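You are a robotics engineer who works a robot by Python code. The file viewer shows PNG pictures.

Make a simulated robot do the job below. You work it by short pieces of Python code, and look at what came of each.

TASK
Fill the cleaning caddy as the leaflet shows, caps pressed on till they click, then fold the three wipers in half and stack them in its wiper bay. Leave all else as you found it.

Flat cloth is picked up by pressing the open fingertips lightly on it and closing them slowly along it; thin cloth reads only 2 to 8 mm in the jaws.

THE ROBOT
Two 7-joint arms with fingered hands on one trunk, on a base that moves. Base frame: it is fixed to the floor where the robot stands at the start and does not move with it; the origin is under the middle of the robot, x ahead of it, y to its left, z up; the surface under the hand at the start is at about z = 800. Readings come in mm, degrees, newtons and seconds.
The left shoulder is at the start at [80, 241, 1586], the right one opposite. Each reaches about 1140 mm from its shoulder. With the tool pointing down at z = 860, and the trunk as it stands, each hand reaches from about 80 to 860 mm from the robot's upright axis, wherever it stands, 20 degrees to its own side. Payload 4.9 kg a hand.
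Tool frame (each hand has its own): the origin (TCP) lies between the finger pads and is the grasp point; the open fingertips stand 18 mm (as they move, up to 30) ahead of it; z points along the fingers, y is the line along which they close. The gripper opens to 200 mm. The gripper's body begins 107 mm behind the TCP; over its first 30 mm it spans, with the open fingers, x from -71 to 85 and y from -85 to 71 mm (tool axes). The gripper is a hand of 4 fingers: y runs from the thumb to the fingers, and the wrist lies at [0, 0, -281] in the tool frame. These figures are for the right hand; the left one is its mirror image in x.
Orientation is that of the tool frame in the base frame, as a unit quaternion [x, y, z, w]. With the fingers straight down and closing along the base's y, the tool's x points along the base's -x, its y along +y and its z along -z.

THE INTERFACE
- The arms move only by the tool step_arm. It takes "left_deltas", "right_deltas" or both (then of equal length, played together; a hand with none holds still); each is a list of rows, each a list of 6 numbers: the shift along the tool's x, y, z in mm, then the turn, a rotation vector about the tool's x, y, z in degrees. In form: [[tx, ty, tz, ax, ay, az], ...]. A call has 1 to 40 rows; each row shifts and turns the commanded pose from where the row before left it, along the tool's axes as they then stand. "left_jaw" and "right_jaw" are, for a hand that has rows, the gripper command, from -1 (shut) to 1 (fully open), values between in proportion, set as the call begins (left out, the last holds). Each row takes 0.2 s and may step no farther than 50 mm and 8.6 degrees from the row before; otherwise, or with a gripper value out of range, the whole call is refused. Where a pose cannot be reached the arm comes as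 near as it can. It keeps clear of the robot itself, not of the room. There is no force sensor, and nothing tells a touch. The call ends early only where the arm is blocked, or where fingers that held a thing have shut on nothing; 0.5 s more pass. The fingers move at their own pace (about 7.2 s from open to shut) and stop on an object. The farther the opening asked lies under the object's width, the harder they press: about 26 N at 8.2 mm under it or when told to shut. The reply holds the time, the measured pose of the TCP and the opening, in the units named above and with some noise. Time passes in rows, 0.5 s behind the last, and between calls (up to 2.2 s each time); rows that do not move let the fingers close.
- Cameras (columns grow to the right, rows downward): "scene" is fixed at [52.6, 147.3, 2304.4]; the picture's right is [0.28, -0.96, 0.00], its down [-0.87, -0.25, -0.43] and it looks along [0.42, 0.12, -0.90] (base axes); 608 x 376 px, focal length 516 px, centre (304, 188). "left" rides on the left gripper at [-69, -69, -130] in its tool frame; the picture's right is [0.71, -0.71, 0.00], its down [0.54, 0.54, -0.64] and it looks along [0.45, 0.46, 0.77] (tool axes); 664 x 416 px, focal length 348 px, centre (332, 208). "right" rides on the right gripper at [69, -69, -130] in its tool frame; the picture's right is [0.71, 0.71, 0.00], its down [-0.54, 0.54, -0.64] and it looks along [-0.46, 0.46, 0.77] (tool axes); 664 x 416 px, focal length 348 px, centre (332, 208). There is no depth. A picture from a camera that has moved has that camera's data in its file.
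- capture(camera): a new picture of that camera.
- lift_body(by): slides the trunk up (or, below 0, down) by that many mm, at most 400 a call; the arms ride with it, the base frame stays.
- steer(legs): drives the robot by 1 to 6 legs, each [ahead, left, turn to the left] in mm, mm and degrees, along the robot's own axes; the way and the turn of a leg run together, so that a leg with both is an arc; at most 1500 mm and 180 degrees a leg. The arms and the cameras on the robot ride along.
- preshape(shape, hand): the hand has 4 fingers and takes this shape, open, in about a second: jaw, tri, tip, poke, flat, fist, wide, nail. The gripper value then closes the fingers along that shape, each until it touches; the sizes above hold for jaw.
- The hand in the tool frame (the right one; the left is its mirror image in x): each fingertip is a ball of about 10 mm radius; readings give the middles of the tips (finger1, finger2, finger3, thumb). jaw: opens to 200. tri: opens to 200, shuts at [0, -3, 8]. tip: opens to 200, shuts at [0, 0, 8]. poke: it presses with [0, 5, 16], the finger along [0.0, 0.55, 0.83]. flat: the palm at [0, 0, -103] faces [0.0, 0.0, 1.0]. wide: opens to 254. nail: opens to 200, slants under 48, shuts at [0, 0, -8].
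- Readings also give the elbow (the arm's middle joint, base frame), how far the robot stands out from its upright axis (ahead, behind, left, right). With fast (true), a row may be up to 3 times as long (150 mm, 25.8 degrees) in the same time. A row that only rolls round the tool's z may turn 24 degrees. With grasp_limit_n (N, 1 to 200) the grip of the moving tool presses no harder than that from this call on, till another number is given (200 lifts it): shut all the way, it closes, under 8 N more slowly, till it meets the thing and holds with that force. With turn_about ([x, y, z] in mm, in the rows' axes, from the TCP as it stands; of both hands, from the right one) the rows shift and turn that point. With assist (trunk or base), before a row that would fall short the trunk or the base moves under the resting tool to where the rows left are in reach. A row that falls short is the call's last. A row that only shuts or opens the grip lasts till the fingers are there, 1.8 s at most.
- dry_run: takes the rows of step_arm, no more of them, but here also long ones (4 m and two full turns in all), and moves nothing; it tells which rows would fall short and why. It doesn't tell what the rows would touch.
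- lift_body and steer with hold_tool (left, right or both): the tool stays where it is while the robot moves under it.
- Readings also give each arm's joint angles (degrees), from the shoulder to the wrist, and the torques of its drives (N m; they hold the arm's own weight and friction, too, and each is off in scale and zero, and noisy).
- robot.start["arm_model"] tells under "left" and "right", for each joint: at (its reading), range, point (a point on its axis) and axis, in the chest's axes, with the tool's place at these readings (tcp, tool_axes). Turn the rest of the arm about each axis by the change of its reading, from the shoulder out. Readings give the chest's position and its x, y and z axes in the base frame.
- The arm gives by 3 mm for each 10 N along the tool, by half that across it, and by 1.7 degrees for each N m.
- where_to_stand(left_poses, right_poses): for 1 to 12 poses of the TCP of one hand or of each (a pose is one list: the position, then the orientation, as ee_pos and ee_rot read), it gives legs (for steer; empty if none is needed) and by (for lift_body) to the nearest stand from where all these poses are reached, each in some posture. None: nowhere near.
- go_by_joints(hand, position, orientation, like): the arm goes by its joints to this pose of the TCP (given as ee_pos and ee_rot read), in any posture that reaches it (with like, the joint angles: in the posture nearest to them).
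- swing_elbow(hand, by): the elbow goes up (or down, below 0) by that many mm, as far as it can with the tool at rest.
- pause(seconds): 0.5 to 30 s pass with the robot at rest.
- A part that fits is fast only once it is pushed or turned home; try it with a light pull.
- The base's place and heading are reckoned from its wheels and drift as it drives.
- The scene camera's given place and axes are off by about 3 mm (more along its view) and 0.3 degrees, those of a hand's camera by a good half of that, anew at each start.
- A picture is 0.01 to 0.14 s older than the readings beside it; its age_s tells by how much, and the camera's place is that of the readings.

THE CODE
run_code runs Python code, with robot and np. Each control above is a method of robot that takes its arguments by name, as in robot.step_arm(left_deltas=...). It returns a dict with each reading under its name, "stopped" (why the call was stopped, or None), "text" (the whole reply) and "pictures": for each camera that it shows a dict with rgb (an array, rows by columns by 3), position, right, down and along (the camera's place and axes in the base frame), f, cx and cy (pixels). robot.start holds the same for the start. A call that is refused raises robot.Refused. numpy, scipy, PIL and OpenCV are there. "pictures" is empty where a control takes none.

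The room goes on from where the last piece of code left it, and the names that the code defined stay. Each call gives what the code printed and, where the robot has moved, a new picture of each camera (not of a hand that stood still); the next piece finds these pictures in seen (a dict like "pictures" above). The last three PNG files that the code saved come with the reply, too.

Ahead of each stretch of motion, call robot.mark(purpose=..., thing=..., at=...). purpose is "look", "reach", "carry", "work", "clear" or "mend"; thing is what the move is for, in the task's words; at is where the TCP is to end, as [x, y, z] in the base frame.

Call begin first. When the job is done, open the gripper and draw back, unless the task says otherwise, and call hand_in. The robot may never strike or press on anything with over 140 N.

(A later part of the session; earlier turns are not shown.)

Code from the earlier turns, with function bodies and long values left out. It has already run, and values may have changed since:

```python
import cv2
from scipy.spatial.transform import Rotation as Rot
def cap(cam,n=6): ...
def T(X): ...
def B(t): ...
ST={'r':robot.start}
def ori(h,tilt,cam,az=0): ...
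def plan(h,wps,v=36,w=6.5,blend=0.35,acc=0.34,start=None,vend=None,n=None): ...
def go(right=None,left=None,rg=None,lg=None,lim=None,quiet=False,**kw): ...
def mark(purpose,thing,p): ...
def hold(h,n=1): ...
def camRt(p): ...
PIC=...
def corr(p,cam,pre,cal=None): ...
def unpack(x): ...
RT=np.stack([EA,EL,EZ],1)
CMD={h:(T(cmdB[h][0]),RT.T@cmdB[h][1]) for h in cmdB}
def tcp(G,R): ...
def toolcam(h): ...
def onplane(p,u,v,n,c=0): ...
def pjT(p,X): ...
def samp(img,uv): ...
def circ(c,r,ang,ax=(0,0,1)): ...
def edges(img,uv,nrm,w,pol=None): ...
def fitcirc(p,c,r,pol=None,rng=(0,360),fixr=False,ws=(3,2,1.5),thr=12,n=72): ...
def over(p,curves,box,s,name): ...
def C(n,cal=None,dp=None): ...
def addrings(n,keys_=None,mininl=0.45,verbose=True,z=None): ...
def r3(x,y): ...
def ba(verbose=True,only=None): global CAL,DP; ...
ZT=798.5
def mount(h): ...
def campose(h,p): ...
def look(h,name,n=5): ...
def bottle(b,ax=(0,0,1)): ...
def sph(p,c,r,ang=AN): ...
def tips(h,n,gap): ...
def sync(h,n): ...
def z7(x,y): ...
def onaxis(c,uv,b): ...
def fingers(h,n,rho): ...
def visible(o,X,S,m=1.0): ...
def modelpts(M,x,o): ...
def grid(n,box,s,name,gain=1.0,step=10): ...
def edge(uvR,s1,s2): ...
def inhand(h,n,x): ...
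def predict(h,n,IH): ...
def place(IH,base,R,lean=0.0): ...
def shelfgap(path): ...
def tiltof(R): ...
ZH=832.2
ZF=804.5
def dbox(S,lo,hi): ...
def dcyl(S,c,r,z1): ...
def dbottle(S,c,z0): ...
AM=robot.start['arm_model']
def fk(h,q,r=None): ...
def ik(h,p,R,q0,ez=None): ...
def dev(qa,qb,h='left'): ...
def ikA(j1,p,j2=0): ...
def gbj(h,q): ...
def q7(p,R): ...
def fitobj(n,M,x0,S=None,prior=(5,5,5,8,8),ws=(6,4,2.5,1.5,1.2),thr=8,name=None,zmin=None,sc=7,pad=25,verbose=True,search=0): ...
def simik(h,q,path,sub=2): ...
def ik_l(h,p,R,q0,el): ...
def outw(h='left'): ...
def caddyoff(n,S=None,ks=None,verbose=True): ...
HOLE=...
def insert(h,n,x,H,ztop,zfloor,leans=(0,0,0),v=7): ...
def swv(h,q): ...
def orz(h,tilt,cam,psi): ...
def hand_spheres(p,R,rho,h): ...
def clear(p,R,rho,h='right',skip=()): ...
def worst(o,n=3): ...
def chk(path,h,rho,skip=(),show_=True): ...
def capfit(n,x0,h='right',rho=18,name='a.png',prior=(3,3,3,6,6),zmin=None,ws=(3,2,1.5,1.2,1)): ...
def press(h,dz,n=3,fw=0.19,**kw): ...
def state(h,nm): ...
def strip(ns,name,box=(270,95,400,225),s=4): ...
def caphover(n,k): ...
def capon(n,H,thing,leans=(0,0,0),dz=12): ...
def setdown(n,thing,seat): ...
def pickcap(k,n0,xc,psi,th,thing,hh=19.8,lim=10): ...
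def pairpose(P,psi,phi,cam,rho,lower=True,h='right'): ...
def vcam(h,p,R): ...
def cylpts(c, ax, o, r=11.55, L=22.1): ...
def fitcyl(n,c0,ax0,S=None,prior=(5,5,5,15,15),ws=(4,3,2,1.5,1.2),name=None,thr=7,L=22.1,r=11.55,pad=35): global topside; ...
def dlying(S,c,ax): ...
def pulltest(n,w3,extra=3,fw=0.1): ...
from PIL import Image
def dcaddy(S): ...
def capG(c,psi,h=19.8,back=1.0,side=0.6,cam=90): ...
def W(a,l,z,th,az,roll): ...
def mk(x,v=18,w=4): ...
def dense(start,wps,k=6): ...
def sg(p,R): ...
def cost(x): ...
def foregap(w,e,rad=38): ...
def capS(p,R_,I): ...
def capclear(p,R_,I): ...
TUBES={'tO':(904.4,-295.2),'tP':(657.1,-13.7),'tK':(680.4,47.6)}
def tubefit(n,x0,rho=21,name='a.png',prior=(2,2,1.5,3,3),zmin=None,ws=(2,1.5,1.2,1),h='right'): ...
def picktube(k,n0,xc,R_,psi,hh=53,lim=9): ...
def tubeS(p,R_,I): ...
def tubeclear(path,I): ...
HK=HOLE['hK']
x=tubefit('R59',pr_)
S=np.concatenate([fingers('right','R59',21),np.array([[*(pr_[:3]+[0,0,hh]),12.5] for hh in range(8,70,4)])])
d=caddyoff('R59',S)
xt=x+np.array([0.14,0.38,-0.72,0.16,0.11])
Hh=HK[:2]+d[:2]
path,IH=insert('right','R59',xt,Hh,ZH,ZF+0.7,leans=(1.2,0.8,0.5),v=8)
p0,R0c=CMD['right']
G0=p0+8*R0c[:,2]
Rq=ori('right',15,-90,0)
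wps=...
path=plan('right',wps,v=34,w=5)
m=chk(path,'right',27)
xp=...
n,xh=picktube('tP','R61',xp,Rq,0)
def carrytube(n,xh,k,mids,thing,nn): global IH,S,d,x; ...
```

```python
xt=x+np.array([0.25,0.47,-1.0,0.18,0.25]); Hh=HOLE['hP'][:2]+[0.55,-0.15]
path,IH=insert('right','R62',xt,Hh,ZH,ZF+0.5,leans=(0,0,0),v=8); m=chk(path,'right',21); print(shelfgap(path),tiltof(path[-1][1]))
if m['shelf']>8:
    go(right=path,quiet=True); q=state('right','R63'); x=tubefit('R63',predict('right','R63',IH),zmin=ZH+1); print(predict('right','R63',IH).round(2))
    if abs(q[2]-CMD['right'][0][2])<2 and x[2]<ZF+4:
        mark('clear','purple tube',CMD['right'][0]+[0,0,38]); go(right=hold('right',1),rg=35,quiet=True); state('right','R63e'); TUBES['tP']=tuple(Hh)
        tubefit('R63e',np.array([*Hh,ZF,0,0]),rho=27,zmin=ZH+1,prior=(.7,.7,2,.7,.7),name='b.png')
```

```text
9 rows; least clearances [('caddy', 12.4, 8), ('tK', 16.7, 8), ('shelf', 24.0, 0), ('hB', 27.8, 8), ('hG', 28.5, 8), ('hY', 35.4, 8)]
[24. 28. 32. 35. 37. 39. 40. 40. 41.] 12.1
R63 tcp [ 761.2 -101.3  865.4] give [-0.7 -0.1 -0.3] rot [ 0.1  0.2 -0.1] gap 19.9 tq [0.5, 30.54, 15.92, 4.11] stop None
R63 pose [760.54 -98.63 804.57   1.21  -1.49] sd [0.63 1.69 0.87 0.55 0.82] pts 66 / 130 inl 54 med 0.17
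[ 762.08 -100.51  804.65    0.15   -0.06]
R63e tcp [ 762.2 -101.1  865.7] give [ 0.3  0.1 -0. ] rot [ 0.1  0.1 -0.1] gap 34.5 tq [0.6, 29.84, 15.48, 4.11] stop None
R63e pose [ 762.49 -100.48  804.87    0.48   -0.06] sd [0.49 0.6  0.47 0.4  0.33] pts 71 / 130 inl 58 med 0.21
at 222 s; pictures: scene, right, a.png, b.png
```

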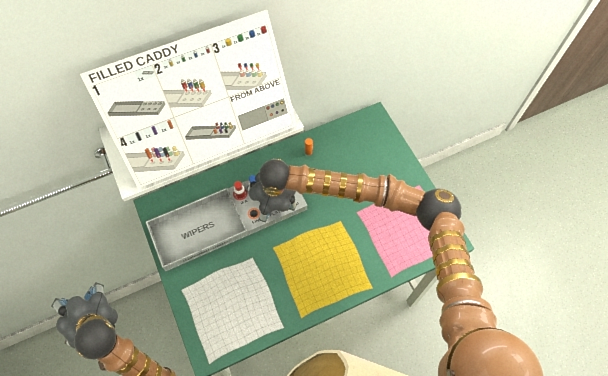

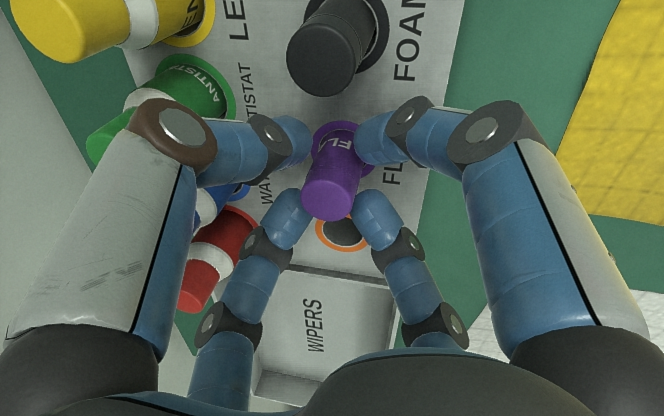

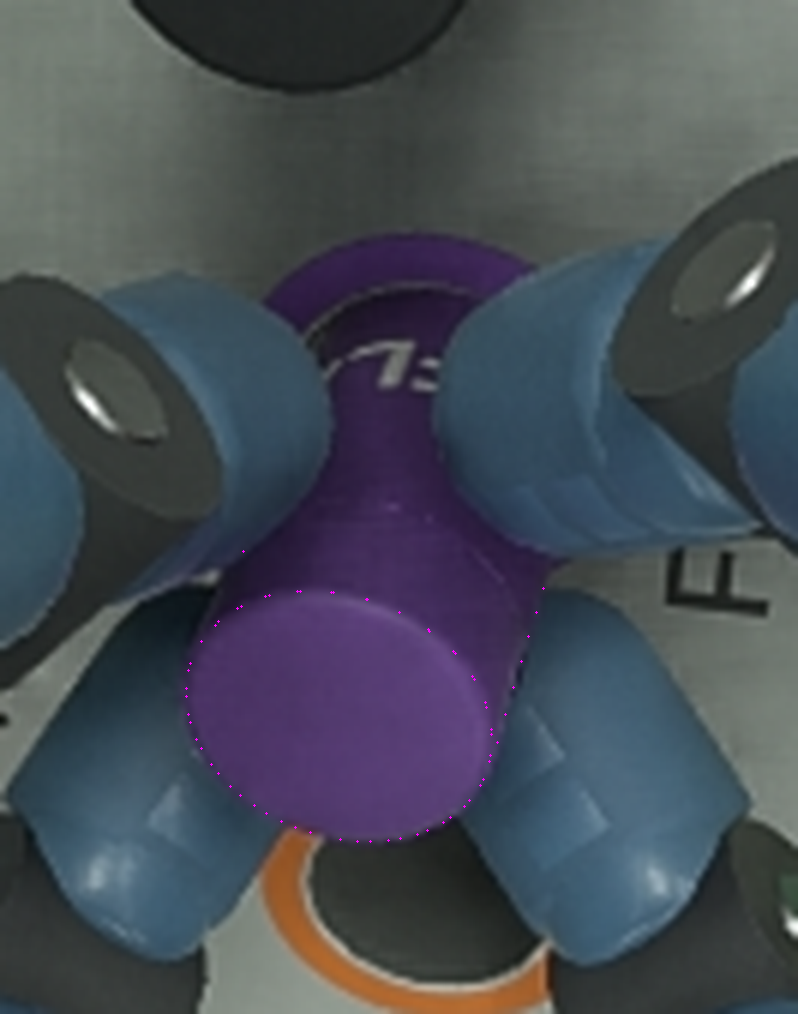

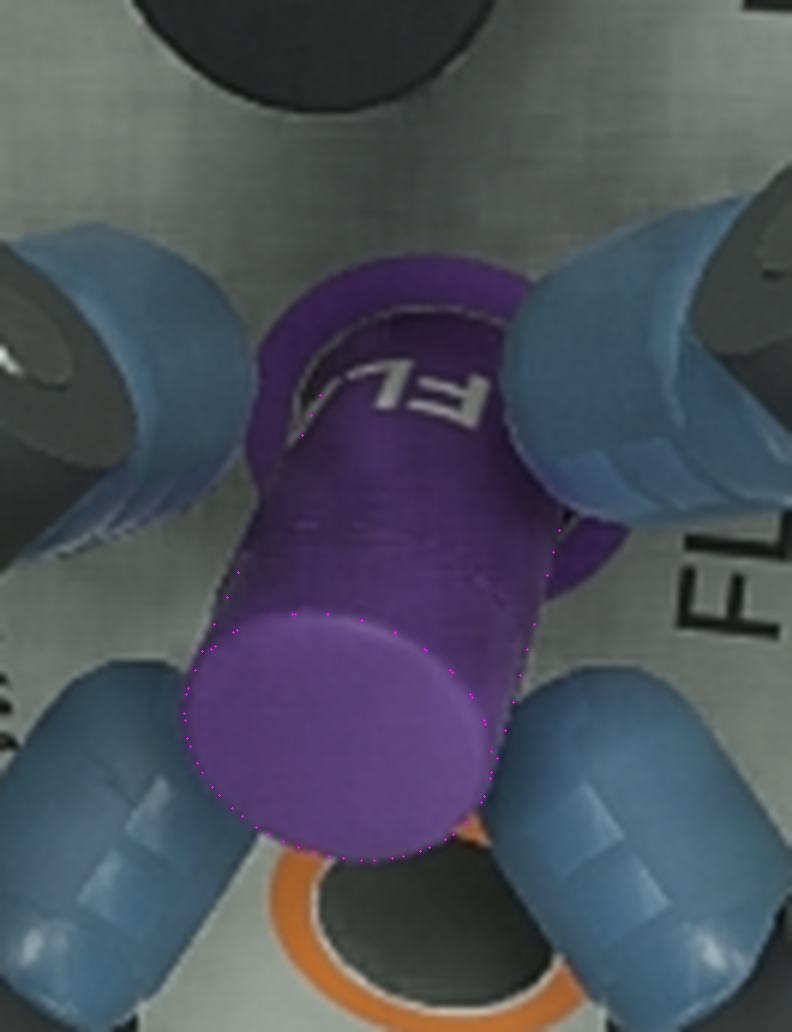

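```python
sync('right','R63e'); p0,R0c=CMD['right']; G0=p0+8*R0c[:,2]
Ro=ori('right',15,-75,15); xo_=np.array([904.4,-295.2,ZT,0,0])
wps=[(tcp(G0+[0,0,20],R0c),R0c,14),W(G0[0]-2,G0[1]-4,903,13,0,0)+(20,),W(772,-200,913,17,8,8),W(830,-275,910,17,20,15),(tcp([904,-295.8,887],Ro),Ro,22)]
path=plan('right',wps,v=34,w=5); m=chk(path,'right',27); print(shelfgap(path))
sim=simik('right',ST['r']['right_joint angles'],path); print([foregap(p-281*R_[:,2],e) for (p,R_),(q,e) in zip(path,sim)])
if min(m.values())>2 and m['shelf']>18:
    mark('reach','orange tube',tcp([904,-295.8,ZT+53],Ro)); go(right=path)
    look('right','R64'); xo_=tubefit('R64',xo_,rho=27,prior=(4,4,0,0,0),ws=(4,3,2,1.5,1.2,1))
```

```text
14 rows; least clearances [('tP', 4.0, 1), ('tO', 10.1, 13), ('caddy', 15.4, 0), ('tK', 17.9, 0), ('shelf', 18.0, 7), ('hB', 25.6, 0)]
[39. 38. 36. 37. 38. 38. 29. 18. 26. 34. 38. 43. 45. 46.]
[np.float64(42.2), np.float64(41.2), np.float64(43.7), np.float64(48.6), np.float64(52.1), np.float64(54.8), np.float64(45.8), np.float64(32.0), np.float64(37.0), np.float64(41.8), np.float64(43.4), np.float64(46.4), np.float64(48.3), np.float64(49.2)]
at 222 s; pictures: none, as the robot has not moved
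```

```python
wps=[(tcp(G0+[0,0,20],R0c),R0c,14),W(G0[0]-2,G0[1]-4,903,13,0,0)+(20,),W(772,-210,913,19,10,8),W(828,-282,910,19,24,15),(tcp([904,-295.8,887],Ro),Ro,22)]
path=plan('right',wps,v=34,w=5); m=chk(path,'right',27); print(shelfgap(path))
if min(m.values())>2 and m['shelf']>18:
    mark('reach','orange tube',tcp([904,-295.8,ZT+53],Ro)); go(right=path)
    look('right','R64'); xo_=tubefit('R64',xo_,rho=27,prior=(4,4,0,0,0),ws=(4,3,2,1.5,1.2,1))
```

```text
15 rows; least clearances [('tP', 4.0, 1), ('tO', 10.1, 14), ('caddy', 15.1, 0), ('tK', 17.0, 4), ('hB', 25.5, 0), ('hG', 26.3, 0)]
[39. 38. 36. 37. 40. 42. 42. 33. 33. 45. 46. 46. 47. 47. 46.]
clock 226.1 stopped None chest z 1305.6
right: p [ 900.3 -298.4  895.4] zax [ 0.254  0.067 -0.965] gap 34.7 wrist [ 829. -317. 1167.] elbow [ 441. -477. 1183.] q [38.2, 73.4, -82.9, 67.7, 68.2, -75.0, -121.3] | err [-1.7 -2.1  0.7] rot [ 0.  -0.2 -0.1]
R64 cam-derived err [-1.8 -0.6 -0.3] [ 0.08 -0.27  0.  ]
R64 pose [ 903.91 -292.93  798.5     0.      0.  ] sd [0.07 0.08] pts 102 / 130 inl 79 med 0.25
at 226 s; pictures: scene, right, a.png
```

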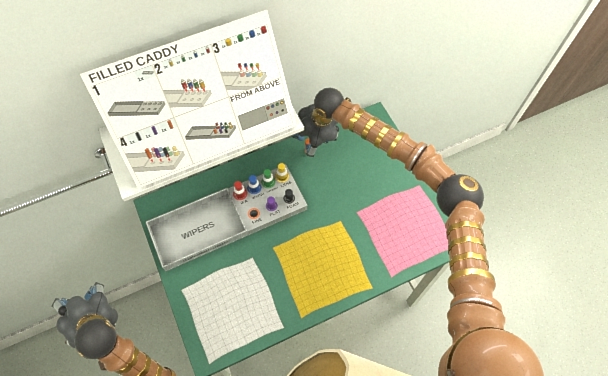

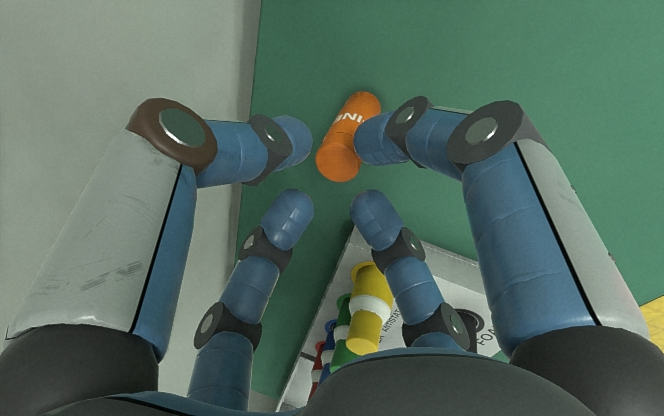

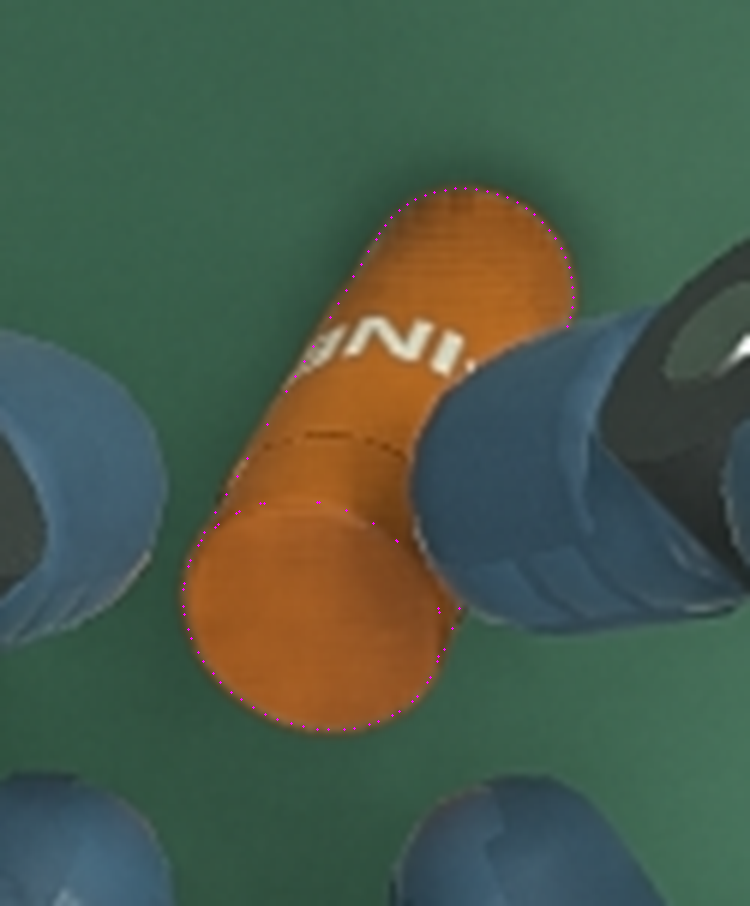

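```python
n,xh=picktube('tO','R64',xo_,Ro,15)
if n and abs(xh[3])<6:
    sync('right',n); IH=inhand('right',n,xh); R0c=CMD['right'][1]; R2=ori('right',15,-90,0); Hh=HOLE['hO']
    wps=[(*place(IH,(xh[0],xh[1],ZT+20),R0c,1),14),(*place(IH,(855,-293,858),ori('right',15,-75,18),2),26),place(IH,(778,-250,888),ori('right',15,-82,10),3),place(IH,(754,-140,896),R2,1),place(IH,(759,-62,892),R2,0),(*place(IH,(Hh[0],Hh[1]-2,866),R2,0),22),(*place(IH,(Hh[0],Hh[1],ZH+10),R2,0),14)]
    path=plan('right',wps,v=34,w=5); m=chk(path,'right',21); tc=tubeclear(path,IH); print(tc,shelfgap(path))
    if min(m.values())>5 and min(tc)>6 and m['shelf']>18:
        mark('carry','orange tube',place(IH,(Hh[0],Hh[1],ZF),R2,0)[0]); go(right=path); nn='R65'
        look('right',nn); pr_=predict('right',nn,IH); x=tubefit(nn,pr_,ws=(4,3,2,1.5,1.2,1),prior=(3,3,1.5,4,4)); print('pred',pr_.round(2))
        S=np.concatenate([fingers('right',nn,21),np.array([[*(x[:3]+[0,0,hh]),12.5] for hh in range(8,70,4)])]); d=caddyoff(nn,S); d2=caddyoff(nn,S,ks=['hO'])
```

```text
5 rows; least clearances [('tO', 3.1, 2), ('wall', 35.9, 4), ('table', 38.1, 4), ('shelf', 46.0, 1), ('caddy', 61.4, 4), ('hY', 66.4, 4)]
R64b cam-derived err [ 0.1  0.6 -0.6] [-0.33  0.06 -0.04]
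R64b pose [ 903.71 -292.67  798.5     0.      0.  ] sd [0.09 0.08] pts 95 / 130 inl 49 med 0.45
G [ 903.7 -293.   850.9] corr [-0.3 -0.3  0. ]
R64b pose [ 903.53 -293.73  800.52   -0.12   -0.5 ] sd [0.16 0.23 0.39 0.15 0.19] pts 105 / 130 inl 80 med 0.22
clock 229.1 stopped None chest z 1305.6
right: p [ 901.6 -295.5  860. ] zax [ 0.241  0.063 -0.969] gap 18.5 wrist [ 834. -313. 1132.] elbow [ 444. -464. 1166.] q [36.6, 71.2, -83.3, 64.4, 67.1, -73.4, -122.6] | err [ 0.3 -1.2  0.8] rot [-0.2  0.6 -0.1]
R64c cam-derived err [ 0.3  0.3 -0.1] [-0.1   0.56 -0.02]
R64c pose [ 904.31 -293.1   802.77   -1.22   -3.92] sd [0.14 0.4  0.8  0.15 0.24] pts 54 / 130 inl 40 med 0.17
held [ 904.49 -292.04  800.75   -1.1    -3.41]
18 rows; least clearances [('shelf', 11.0, 5), ('tP', 30.2, 17), ('hB', 37.7, 17), ('wall', 38.0, 0), ('hR', 39.0, 17), ('table', 42.7, 0)]
[82, 82, 80, 79, 79, 73, 67, 61, 32, 18, 20, 20, 18, 22, 31, 22, 14, 10] [43. 32. 24. 24. 20. 11. 11. 21. 27. 31. 34. 32. 28. 26. 28. 33. 35. 35.]
at 229 s; pictures: scene, right, a.png
```

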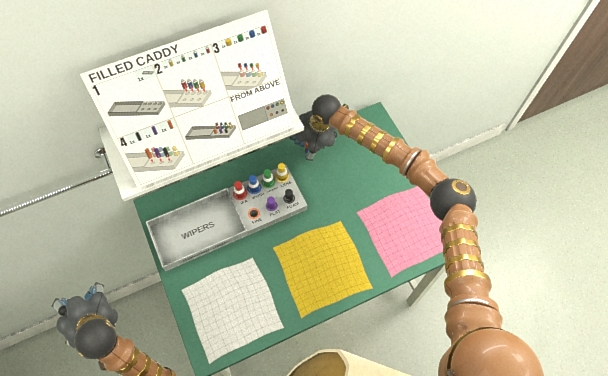

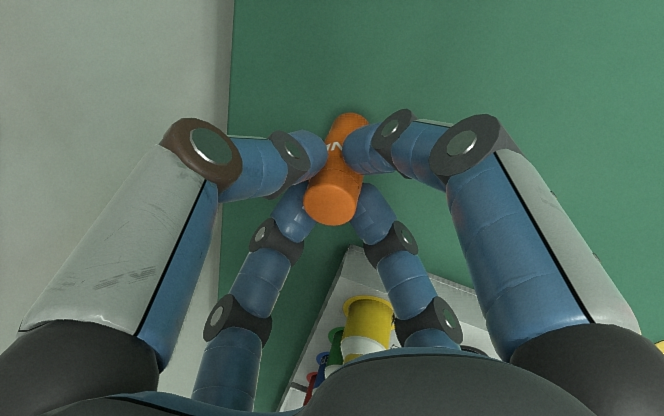

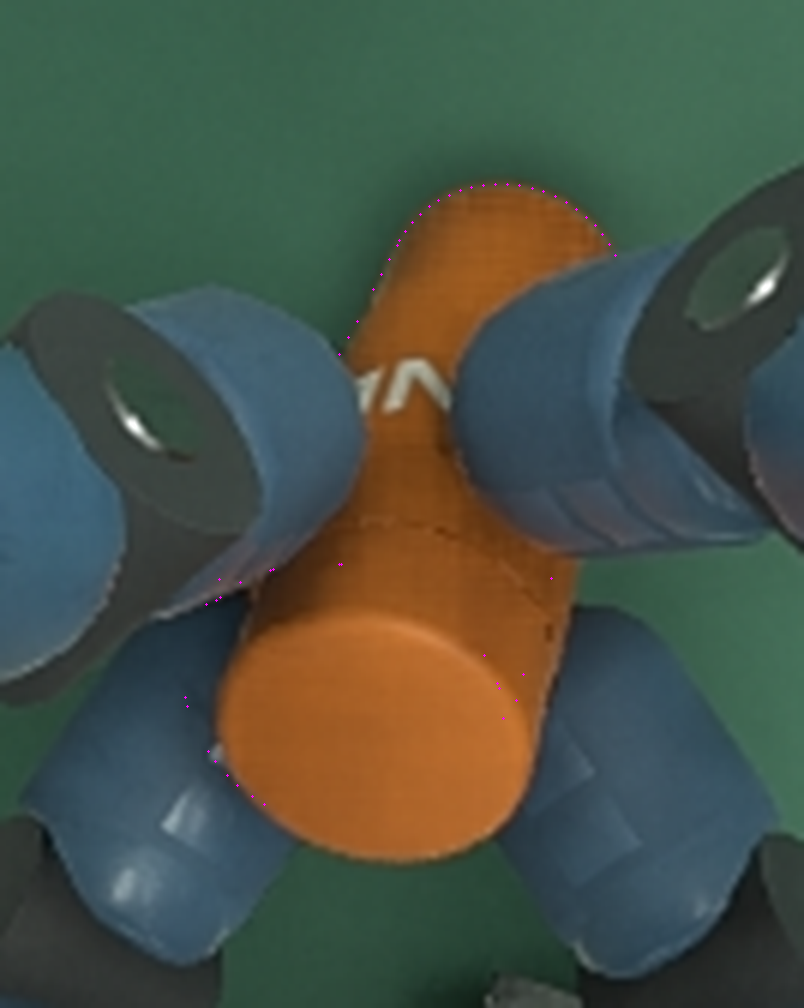

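```python
xf=np.array([903.53,-293.73,800.52,-0.12,-0.5]); xc=np.array([903.71,-292.67,798.5,0,0])
x=tubefit('R64c',xf+[1.2,0,0,-3.3,-0.5],ws=(3,2,1.5,1.2,1),prior=(3,3,1,5,5),name='b.png'); xh=xc+x-xf; print(xh)
sync('right','R64c'); IH=inhand('right','R64c',xh); R0c=CMD['right'][1]
wps=[(*place(IH,(xh[0],xh[1]-1,ZT+20),R0c,2),14),(*place(IH,(858,-299,856),ori('right',15,-75,22),5),26),place(IH,(776,-262,888),ori('right',15,-82,12),6),place(IH,(752,-140,896),R2,2),place(IH,(759,-62,892),R2,0),(*place(IH,(Hh[0],Hh[1]-2,866),R2,0),22),(*place(IH,(Hh[0],Hh[1],ZH+10),R2,0),14)]
path=plan('right',wps,v=34,w=5); m=chk(path,'right',21); tc=tubeclear(path,IH); print(tc,shelfgap(path))
if min(m.values())>5 and min(tc)>6 and m['shelf']>18 and abs(xh[4])<2.5:
    mark('carry','orange tube',place(IH,(Hh[0],Hh[1],ZF),R2,0)[0]); go(right=path); nn='R65'
    look('right',nn); pr_=predict('right',nn,IH); x=tubefit(nn,pr_,ws=(5,4,3,2,1.5,1.2,1),prior=(3,3,1.5,4,4)); print('pred',pr_.round(2))
    S=np.concatenate([fingers('right',nn,21),np.array([[*(x[:3]+[0,0,hh]),12.5] for hh in range(8,70,4)])]); d=caddyoff(nn,S); d2=caddyoff(nn,S,ks=['hO'])
```

```text
R64c pose [ 904.67 -292.27  800.64   -3.9    -1.04] sd [0.11 0.19 0.31 0.11 0.14] pts 100 / 130 inl 91 med 0.15
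[ 904.85210245 -291.21387864  798.62124644   -3.78211762   -0.53514857]
18 rows; least clearances [('shelf', 18.0, 13), ('tP', 27.6, 17), ('hB', 35.3, 17), ('wall', 36.3, 1), ('hR', 37.3, 17), ('table', 43.0, 0)]
[81, 82, 81, 82, 84, 79, 74, 67, 40, 19, 20, 20, 19, 21, 31, 22, 14, 10] [46. 43. 43. 45. 42. 32. 30. 33. 30. 32. 33. 30. 23. 18. 19. 24. 25. 26.]
at 229 s; pictures: b.png
```

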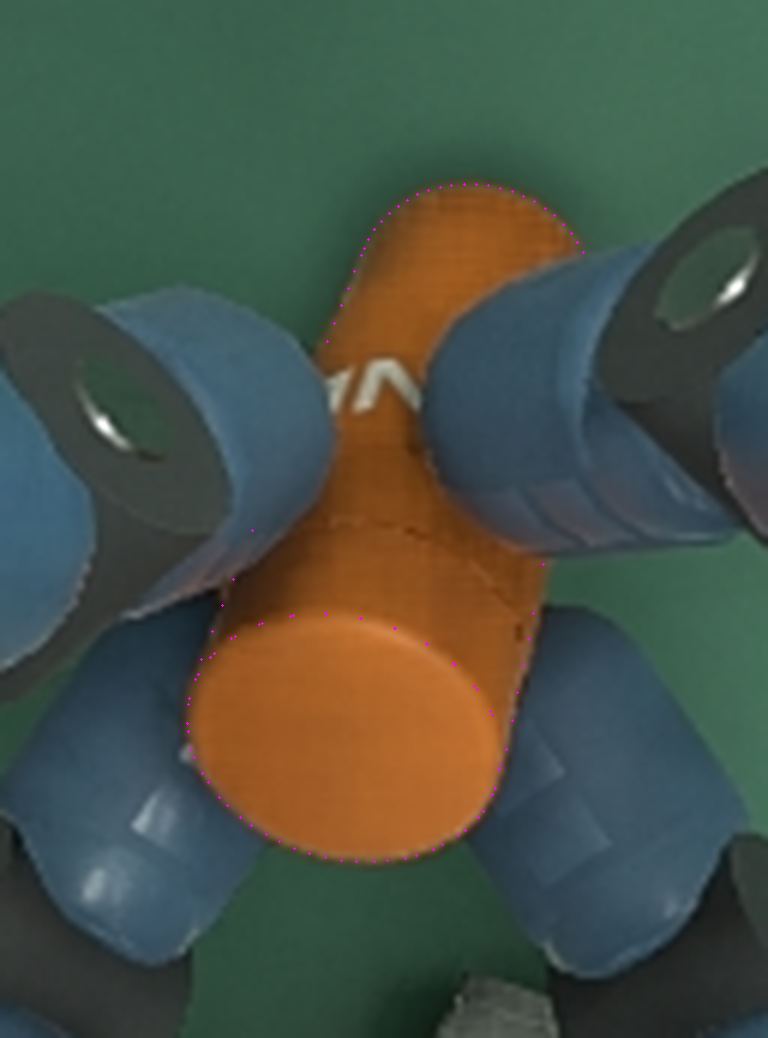

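```python
wps=[(*place(IH,(xh[0],xh[1]-1,ZT+20),R0c,2),14),(*place(IH,(858,-299,856),ori('right',15,-75,22),5),26),place(IH,(776,-262,888),ori('right',15,-82,12),6),place(IH,(752,-140,896),R2,3),place(IH,(758,-62,892),R2,2),(*place(IH,(Hh[0],Hh[1]-2,866),R2,1),22),(*place(IH,(Hh[0],Hh[1],ZH+10),R2,0),14)]
path=plan('right',wps,v=34,w=5); m=chk(path,'right',21); tc=tubeclear(path,IH); print(tc,shelfgap(path))
if min(m.values())>5 and min(tc)>6 and m['shelf']>18:
    mark('carry','orange tube',place(IH,(Hh[0],Hh[1],ZF),R2,0)[0]); go(right=path); nn='R65'
    look('right',nn); pr_=predict('right',nn,IH); x=tubefit(nn,pr_,ws=(5,4,3,2,1.5,1.2,1),prior=(3,3,1.5,4,4)); print('pred',pr_.round(2))
    S=np.concatenate([fingers('right',nn,21),np.array([[*(x[:3]+[0,0,hh]),12.5] for hh in range(8,70,4)])]); d=caddyoff(nn,S); d2=caddyoff(nn,S,ks=['hO'])
```

```text
18 rows; least clearances [('shelf', 24.0, 14), ('tP', 27.6, 17), ('hB', 35.3, 17), ('wall', 36.3, 1), ('hR', 37.3, 17), ('table', 43.0, 0)]
[81, 82, 81, 82, 84, 79, 74, 67, 40, 19, 20, 20, 18, 21, 31, 22, 14, 10] [46. 43. 43. 45. 42. 32. 30. 34. 32. 35. 37. 36. 31. 26. 24. 27. 26. 26.]
clock 233.5 stopped None chest z 1305.6
right: p [762.9 -42.7 903.1] zax [ 0.191  0.01  -0.982] gap 18.5 wrist [ 709.  -46. 1179.] elbow [ 476. -392. 1160.] q [26.0, 70.5, -84.8, 90.1, 60.8, -89.2, -73.0] | err [ 0.4 -0.2  0.3] rot [ 0.1 -0.4 -0.2]
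R65 cam-derived err [ 0.5  1.4 -0.8] [ 0.14 -0.36 -0.17]
R65 pose [762.98 -39.55 843.21  -0.68  -0.51] sd [0.13 0.2  0.35 0.12 0.15] pts 101 / 130 inl 85 med 0.18
pred [763.3  -38.56 841.44  -0.36  -0.14]
R65 caddy shift [ 0.3   0.49 -0.15] sd [0.11 0.09 0.28] {'hY': 0, 'hG': 5, 'hB': 63, 'hR': 10, 'hK': 0, 'hP': 24, 'hO': 24} med 0.24
R65 caddy shift [-0.36 -1.08  1.65] sd [0.24 0.57 1.43] {'hO': 43} med 0.08
at 234 s; pictures: scene, right, a.png
```

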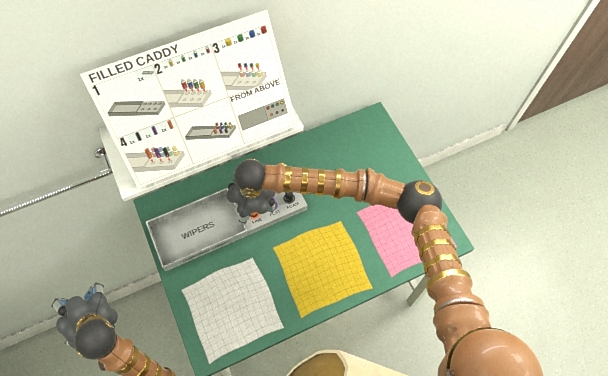

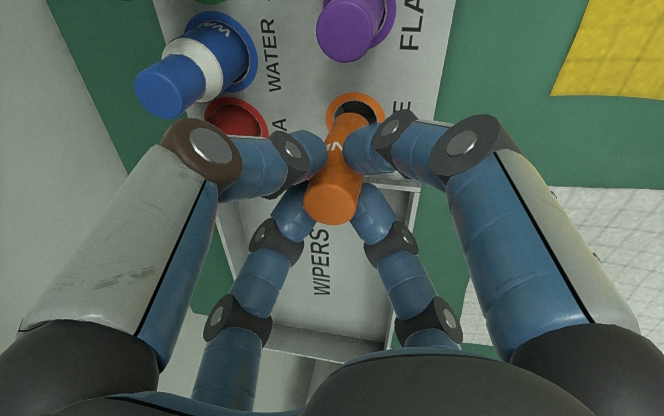

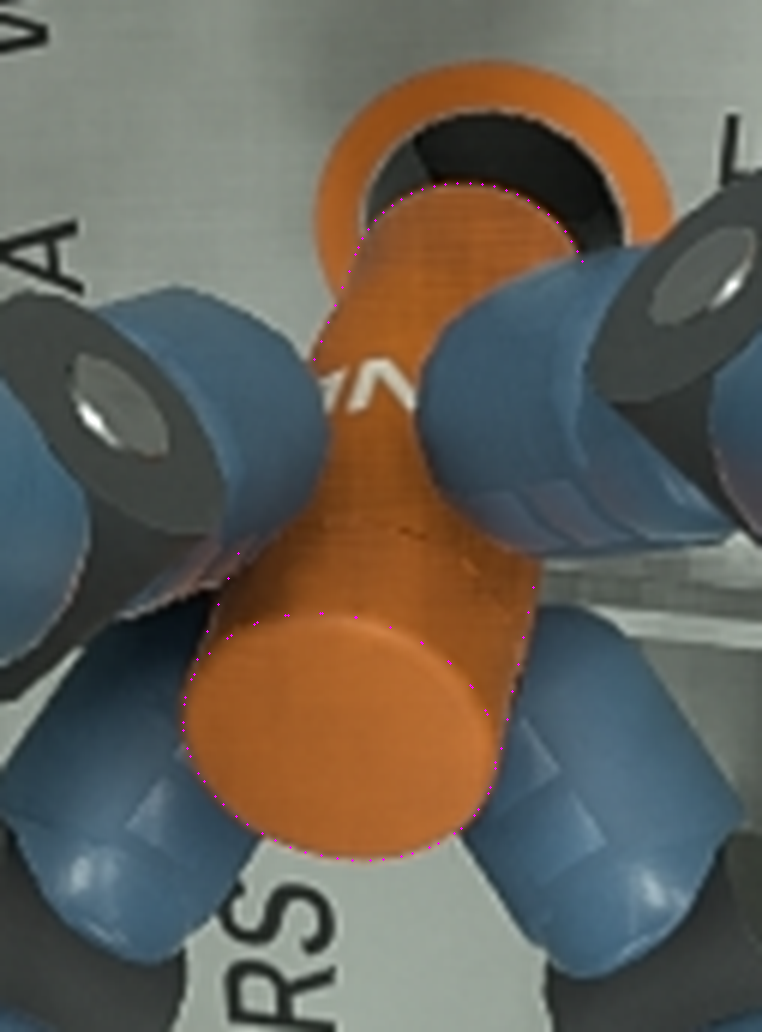

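```python
xt=x+np.array([0.2,0.9,-1.7,0.15,0.4]); Hh=HOLE['hO'][:2]+[0.1,0.0]
path,IH=insert('right','R65',xt,Hh,ZH,ZF+0.5,leans=(0,0,0),v=8); m=chk(path,'right',21); print(shelfgap(path),tiltof(path[-1][1]))
if m['shelf']>8:
    go(right=path,quiet=True); q=state('right','R66'); x=tubefit('R66',predict('right','R66',IH),zmin=ZH+1,name=None); print(predict('right','R66',IH).round(2))
    if abs(q[2]-CMD['right'][0][2])<2 and x[2]<ZF+4:
        mark('clear','orange tube',CMD['right'][0]+[0,0,38]); go(right=hold('right',1),rg=35,quiet=True); state('right','R66e'); TUBES['tO']=tuple(Hh)
        tubefit('R66e',np.array([*Hh,ZF,0,0]),rho=27,zmin=ZH+1,prior=(.7,.7,2,.7,.7),name='b.png')
PIC['S66']=(cap('scene',8),'scene',True)
```

```text
9 rows; least clearances [('caddy', 12.6, 8), ('tP', 16.6, 8), ('hB', 24.6, 8), ('shelf', 27.0, 0), ('hR', 29.0, 8), ('hG', 39.1, 8)]
[27. 27. 27. 28. 29. 30. 31. 32. 32.] 10.5
R66 tcp [762.5 -43.2 865.6] give [-0.4 -0.7  0.1] rot [-0.1  0.1  0. ] gap 18.6 tq [1.65, 30.99, 15.07, 4.07] stop None
R66 pose [761.61 -42.52 807.51   0.16  -0.38] sd [0.68 1.11 0.61 0.52 0.57] pts 70 / 130 inl 61 med 0.18
[761.98 -40.99 805.11   0.11   0.13]
R66e tcp [762.5 -43.7 865.8] give [-0.4 -1.2  0.3] rot [-0.2  0.1  0. ] gap 34.5 tq [0.4, 31.23, 15.42, 4.22] stop None
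R66e pose [762.01 -43.   806.82   0.47   0.31] sd [0.35 1.02 0.57 0.31 0.52] pts 75 / 130 inl 67 med 0.19
at 237 s; pictures: scene, right, b.png
```

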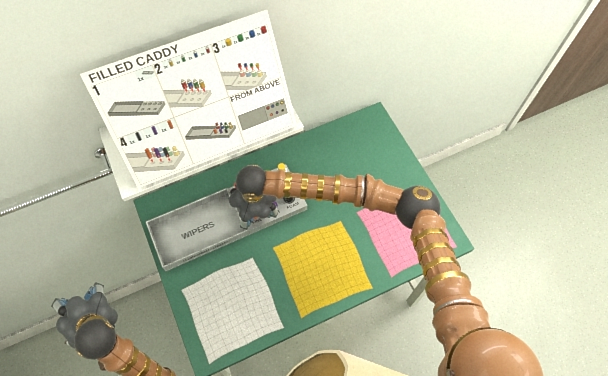

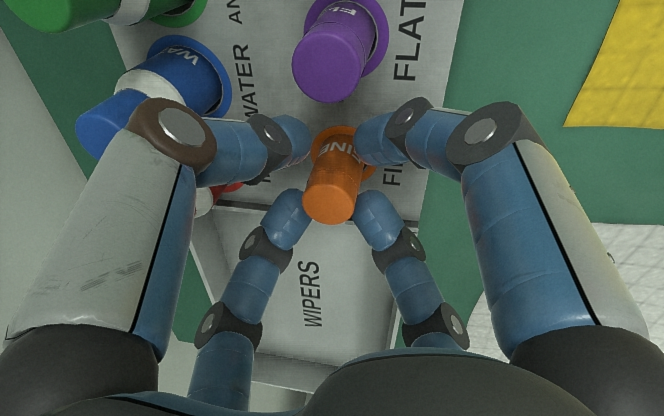

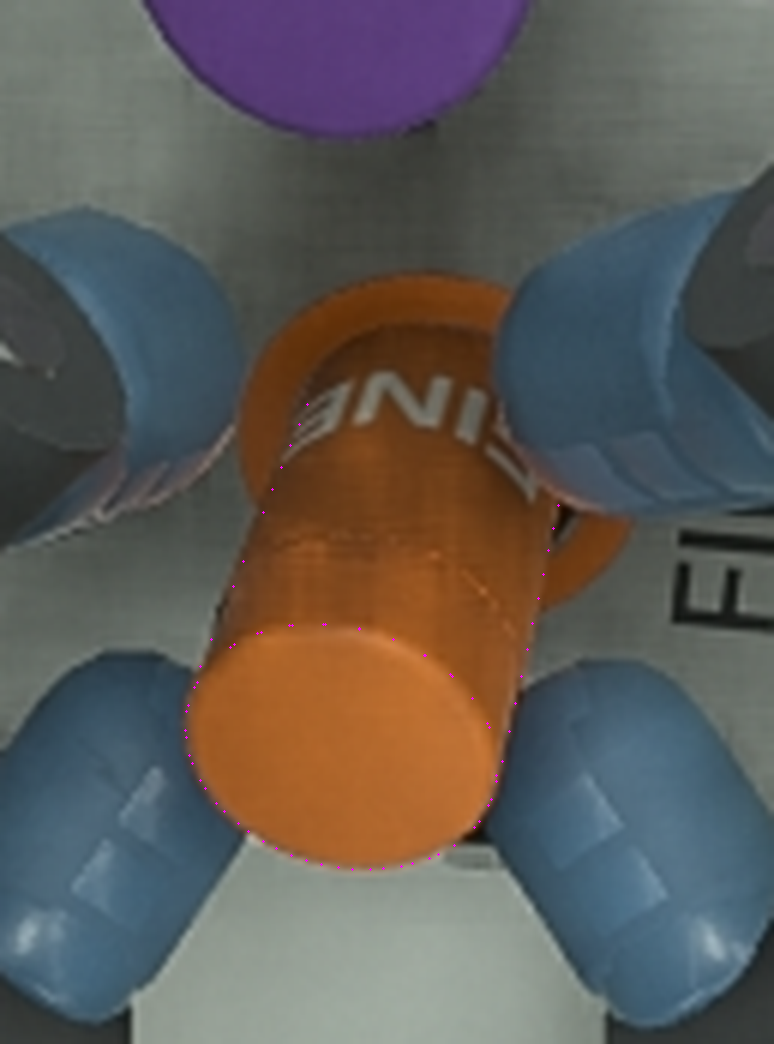

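```python
def orthoT(n,a0,a1,l0,l1,z,s,name=None,grid=50,gain=1.0):
    c=C(n); As=np.arange(a1,a0,-1/s); Ls=np.arange(l1,l0,-1/s); A,L=np.meshgrid(As,Ls,indexing='ij')
    X=np.stack([A,L,np.full_like(A,z)],-1); uv=pjT(c,X.reshape(-1,3)).reshape(*A.shape,2).astype(np.float32)
    front=((X-T(c['position']))@T(c['along']))>20
    im=np.clip(cv2.remap(c['rgb'].astype(np.float32),uv[...,0],uv[...,1],cv2.INTER_CUBIC)*gain,0,255).astype(np.uint8); im[~front]=0; im=np.ascontiguousarray(im)
    if grid:
        ov=im.copy()
        for a in np.arange(np.ceil(a0/grid)*grid,a1,grid):
            r=int((a1-a)*s); cv2.line(ov,(0,r),(im.shape[1],r),(0,0,255),1)
            for I_ in (im,ov): cv2.putText(I_,str(int(a)),(2,r-2),0,0.45,(255,0,0),1)
        for l in np.arange(np.ceil(l0/grid)*grid,l1,grid):
            cc=int((l1-l)*s); cv2.line(ov,(cc,0),(cc,im.shape[0]),(0,0,255),1)
            for I_ in (im,ov): cv2.putText(I_,str(int(l)),(cc+2,12),0,0.45,(255,0,0),1)
        im=cv2.addWeighted(im,0.7,ov,0.3,0)
    if name: Image.fromarray(im).save(name)
    return im
_=orthoT('S66',360,920,-640,320,ZT+1,1.6,'a.png')
_=orthoT('S0',360,920,-640,320,ZT+1,1.6,'b.png')
```

```text
at 237 s; pictures: a.png, b.png
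```

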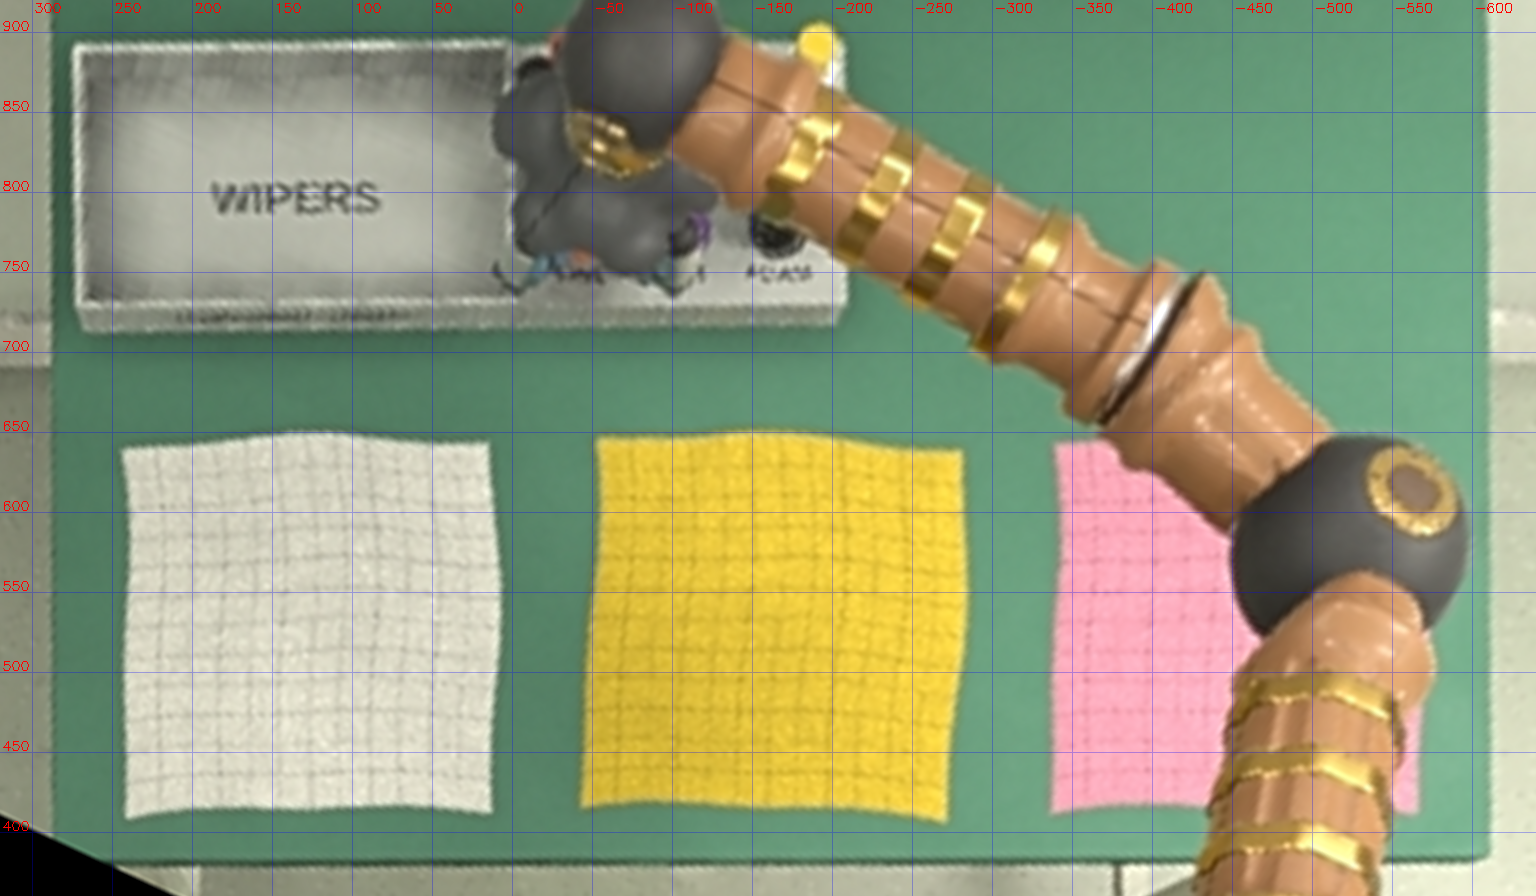

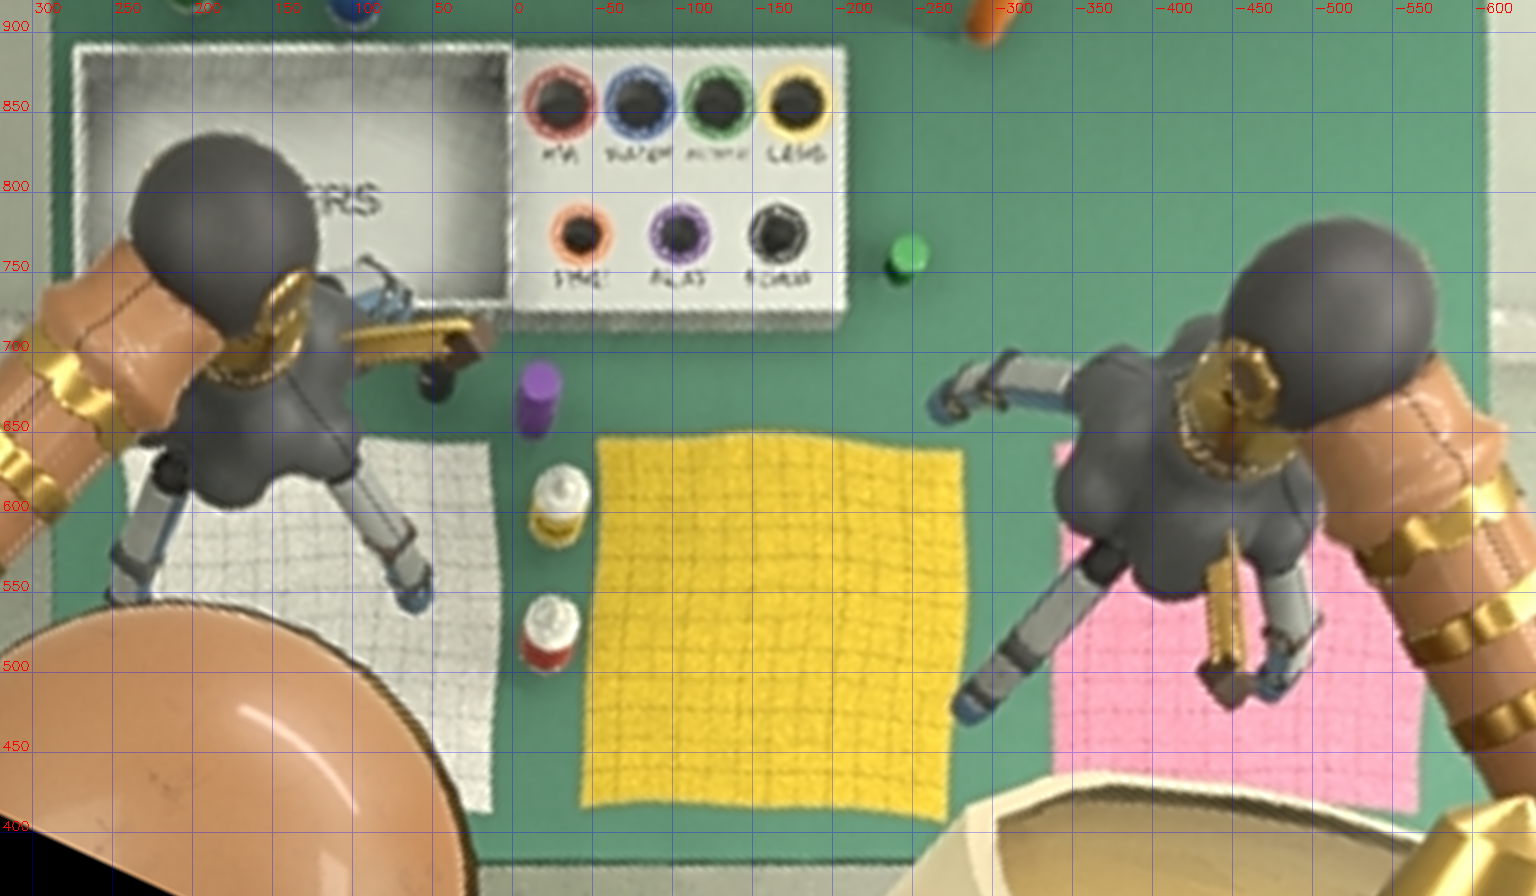

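```python
def Rw(h,phi,fwd,cam=None):
    sg=1 if h=='left' else -1
    R_=ori(h,phi,(90*sg if cam is None else cam),-90*sg)
    return Rot.from_euler('y',-fwd,degrees=True).as_matrix()@R_
def pinch(h,P,R_,rho,camdir=None):
    """tool pose with the middle of the two outer fingertips at P"""
    sg=1 if h=='left' else -1
    ds=[np.array(d,float) for d in ([1,0,0],[0,1,0],[-1,0,0],[0,-1,0])]; ds.sort(key=lambda d:-sg*(R_@d)[1]); m=(ds[0]+ds[1])/2*rho
    return np.array(P,float)-R_@(m+[0,0,8]),R_
WC={'white':(528,127),'yellow':(531,-163),'pink':(530,-453)}
PL={h:[pinch(h,(a,l+sg*88,ZT+11),Rw(h,12,0),40) for a,l in WC.values()]+[pinch(h,(845,134+sg*86,825),Rw(h,12,25),16),pinch(h,(700,134+sg*86,915),Rw(h,12,15),16)] for h,sg in (('left',1),('right',-1))}
def aspose(p,R_): return [float(v) for v in B(p)]+[float(v) for v in Rot.from_matrix(RT@R_).as_quat()]
r=robot.where_to_stand(left_poses=[aspose(*x) for x in PL['left']],right_poses=[aspose(*x) for x in PL['right']]); print(r['text'])
print(AM['left']['range'],ST['r']['left_joint angles'],ST['r']['right_joint angles'])
lo,hi=np.array(AM['left']['range']).T
import copy
r0=ST['r']
for dz in (0,100,180,250):
    ST['r']=dict(r0); ST['r']['chest position']=list(np.array(r0['chest position'])+[0,0,dz]); print('dz',dz)
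    for h in ('left','right'):
        q=np.array(r0[h+'_joint angles'])
        for p,R_ in PL[h]:
            qq,e=ik(h,p,R_,q); print('  ',h,p.round(0),'err',round(e,1),qq.round(0),'elbow',fk(h,qq)[2][3].round(0))
ST['r']=r0
```

```text
legs: [[75.0, -75.0, 0.0]]
by: 0.0
[[-107.0, 107.0], [-66.0, 124.0], [-147.0, 147.0], [2.0, 147.0], [-164.0, 164.0], [-115.0, 115.0], [-172.0, 172.0]] [3.6, 15.7, 19.9, 130.1, -6.0, -106.6, -73.0] [25.9, 68.2, -86.3, 88.1, 58.9, -87.2, -74.1]
dz 0
   left [528. 189. 823.] err 10.2 [-107.  -34.   90.  123.   49. -108.  -94.] elbow [197. 468. 937.]
   left [ 531. -101.  823.] err 0.0 [   1.   21.  -40.  109.   25. -115.  -84.] elbow [272. 214. 899.]
   left [ 530. -391.  823.] err 0.0 [ -50.   41.   -3.   69.    9. -100.  -80.] elbow [288. -12. 994.]
   left [841. 211. 834.] err 0.0 [   1.   29.    3.   87.   12.  -92. -138.] elbow [337. 245. 936.]
   left [697. 211. 925.] err 0.0 [  33.   30.  -37.  111.   32. -115. -114.] elbow [309. 353. 936.]
   right [528.  65. 823.] err 0.0 [ 30.  55. -92. 111.  58. -88. -56.] elbow [ 417. -390. 1047.]
   right [ 531. -225.  823.] err 0.0 [  68.   64. -104.  121.   68.  -83.  -81.] elbow [ 262. -599. 1099.]
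   right [ 530. -515.  823.] err 0.0 [  90.   66.  -97.  104.   76.  -87. -120.] elbow [ 122. -649. 1117.]
   right [841.  57. 834.] err 0.0 [ 18.  64. -85.  77.  48. -65. -76.] elbow [ 476. -332. 1112.]
   right [697.  57. 925.] err 0.0 [ 25.  66. -83. 102.  57. -85. -64.] elbow [ 469. -379. 1125.]
dz 100
   left [528. 189. 823.] err 0.0 [  -7.    2.    8.  114.   13. -115. -131.] elbow [137. 238. 960.]
   left [ 531. -101.  823.] err 0.0 [ -26.   12.   -7.  101.   12. -106.  -98.] elbow [199. 175. 977.]
   left [ 530. -391.  823.] err 0.0 [-51.  39.  -2.  60.   8. -88. -82.] elbow [ 277.   -4. 1081.]
   left [841. 211. 834.] err 0.0 [   1.   26.    4.   78.   12.  -80. -141.] elbow [ 315.  242. 1022.]
   left [697. 211. 925.] err 0.0 [   0.   18.    4.  106.   12. -109. -135.] elbow [262. 241. 994.]
   right [528.  65. 823.] err 0.0 [ 31.  50. -99. 104.  52. -81. -61.] elbow [ 388. -384. 1110.]
   right [ 531. -225.  823.] err 0.0 [  68.   62. -113.  113.   62.  -73.  -84.] elbow [ 260. -587. 1178.]
   right [ 530. -515.  823.] err 0.0 [  88.   63. -105.   96.   73.  -77. -123.] elbow [ 132. -637. 1195.]
   right [841.  57. 834.] err 0.0 [ 15.  59. -88.  68.  45. -56. -78.] elbow [ 460. -307. 1174.]
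   right [697.  57. 925.] err 0.0 [ 26.  60. -89.  96.  50. -78. -67.] elbow [ 445. -374. 1179.]
dz 180
   left [528. 189. 823.] err 0.0 [  -8.   -1.    9.  105.   13. -104. -133.] elbow [ 117.  240. 1038.]
   left [ 531. -101.  823.] err 0.0 [ -26.   10.   -7.   92.   11.  -95. -100.] elbow [ 185.  182. 1052.]
   left [ 530. -391.  823.] err 0.0 [-52.  40.   1.  47.   7. -77. -85.] elbow [ 276.  -12. 1167.]
   left [841. 211. 834.] err 0.0 [   0.   25.    4.   68.   13.  -70. -144.] elbow [ 311.  242. 1099.]
   left [697. 211. 925.] err 0.0 [  -1.   14.    6.   99.   12.  -99. -137.] elbow [ 233.  239. 1063.]
   right [528.  65. 823.] err 0.0 [  31.   46. -102.   95.   48.  -73.  -65.] elbow [ 369. -371. 1165.]
   right [ 531. -225.  823.] err 0.0 [  66.   58. -118.  104.   59.  -65.  -86.] elbow [ 262. -568. 1234.]
   right [ 530. -515.  823.] err 0.0 [  86.   60. -110.   88.   71.  -70. -127.] elbow [ 146. -619. 1247.]
   right [841.  57. 834.] err 0.0 [ 11.  55. -89.  56.  45. -47. -80.] elbow [ 449. -274. 1230.]
   right [697.  57. 925.] err 0.0 [ 25.  55. -92.  90.  46. -71. -69.] elbow [ 428. -363. 1227.]
dz 250
   left [528. 189. 823.] err 0.0 [  -8.   -1.    9.   96.   12.  -94. -135.] elbow [ 113.  241. 1108.]
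   left [ 531. -101.  823.] err 0.0 [ -26.   10.   -7.   83.   11.  -86. -102.] elbow [ 183.  183. 1122.]
   left [ 530. -391.  823.] err 0.0 [-54.  46.   8.  25.   2. -62. -88.] elbow [ 293.  -41. 1274.]
   left [841. 211. 834.] err 0.0 [   0.   27.    5.   56.   14.  -60. -147.] elbow [ 321.  242. 1175.]
   left [697. 211. 925.] err 0.0 [  -2.   12.    7.   92.   12.  -90. -139.] elbow [ 217.  238. 1127.]
   right [528.  65. 823.] err 0.0 [  29.   42. -104.   86.   46.  -67.  -68.] elbow [ 354. -351. 1216.]
   right [ 531. -225.  823.] err 0.0 [  64.   55. -121.   95.   58.  -59.  -90.] elbow [ 264. -545. 1278.]
   right [ 530. -515.  823.] err 0.0 [  83.   55. -111.   78.   70.  -65. -132.] elbow [ 161. -594. 1286.]
   right [841.  57. 834.] err 0.0 [  3.  53. -88.  41.  50. -38. -86.] elbow [ 438. -223. 1284.]
   right [697.  57. 925.] err 0.0 [ 24.  51. -94.  83.  43. -65. -71.] elbow [ 414. -347. 1273.]
at 237 s; pictures: scene
```

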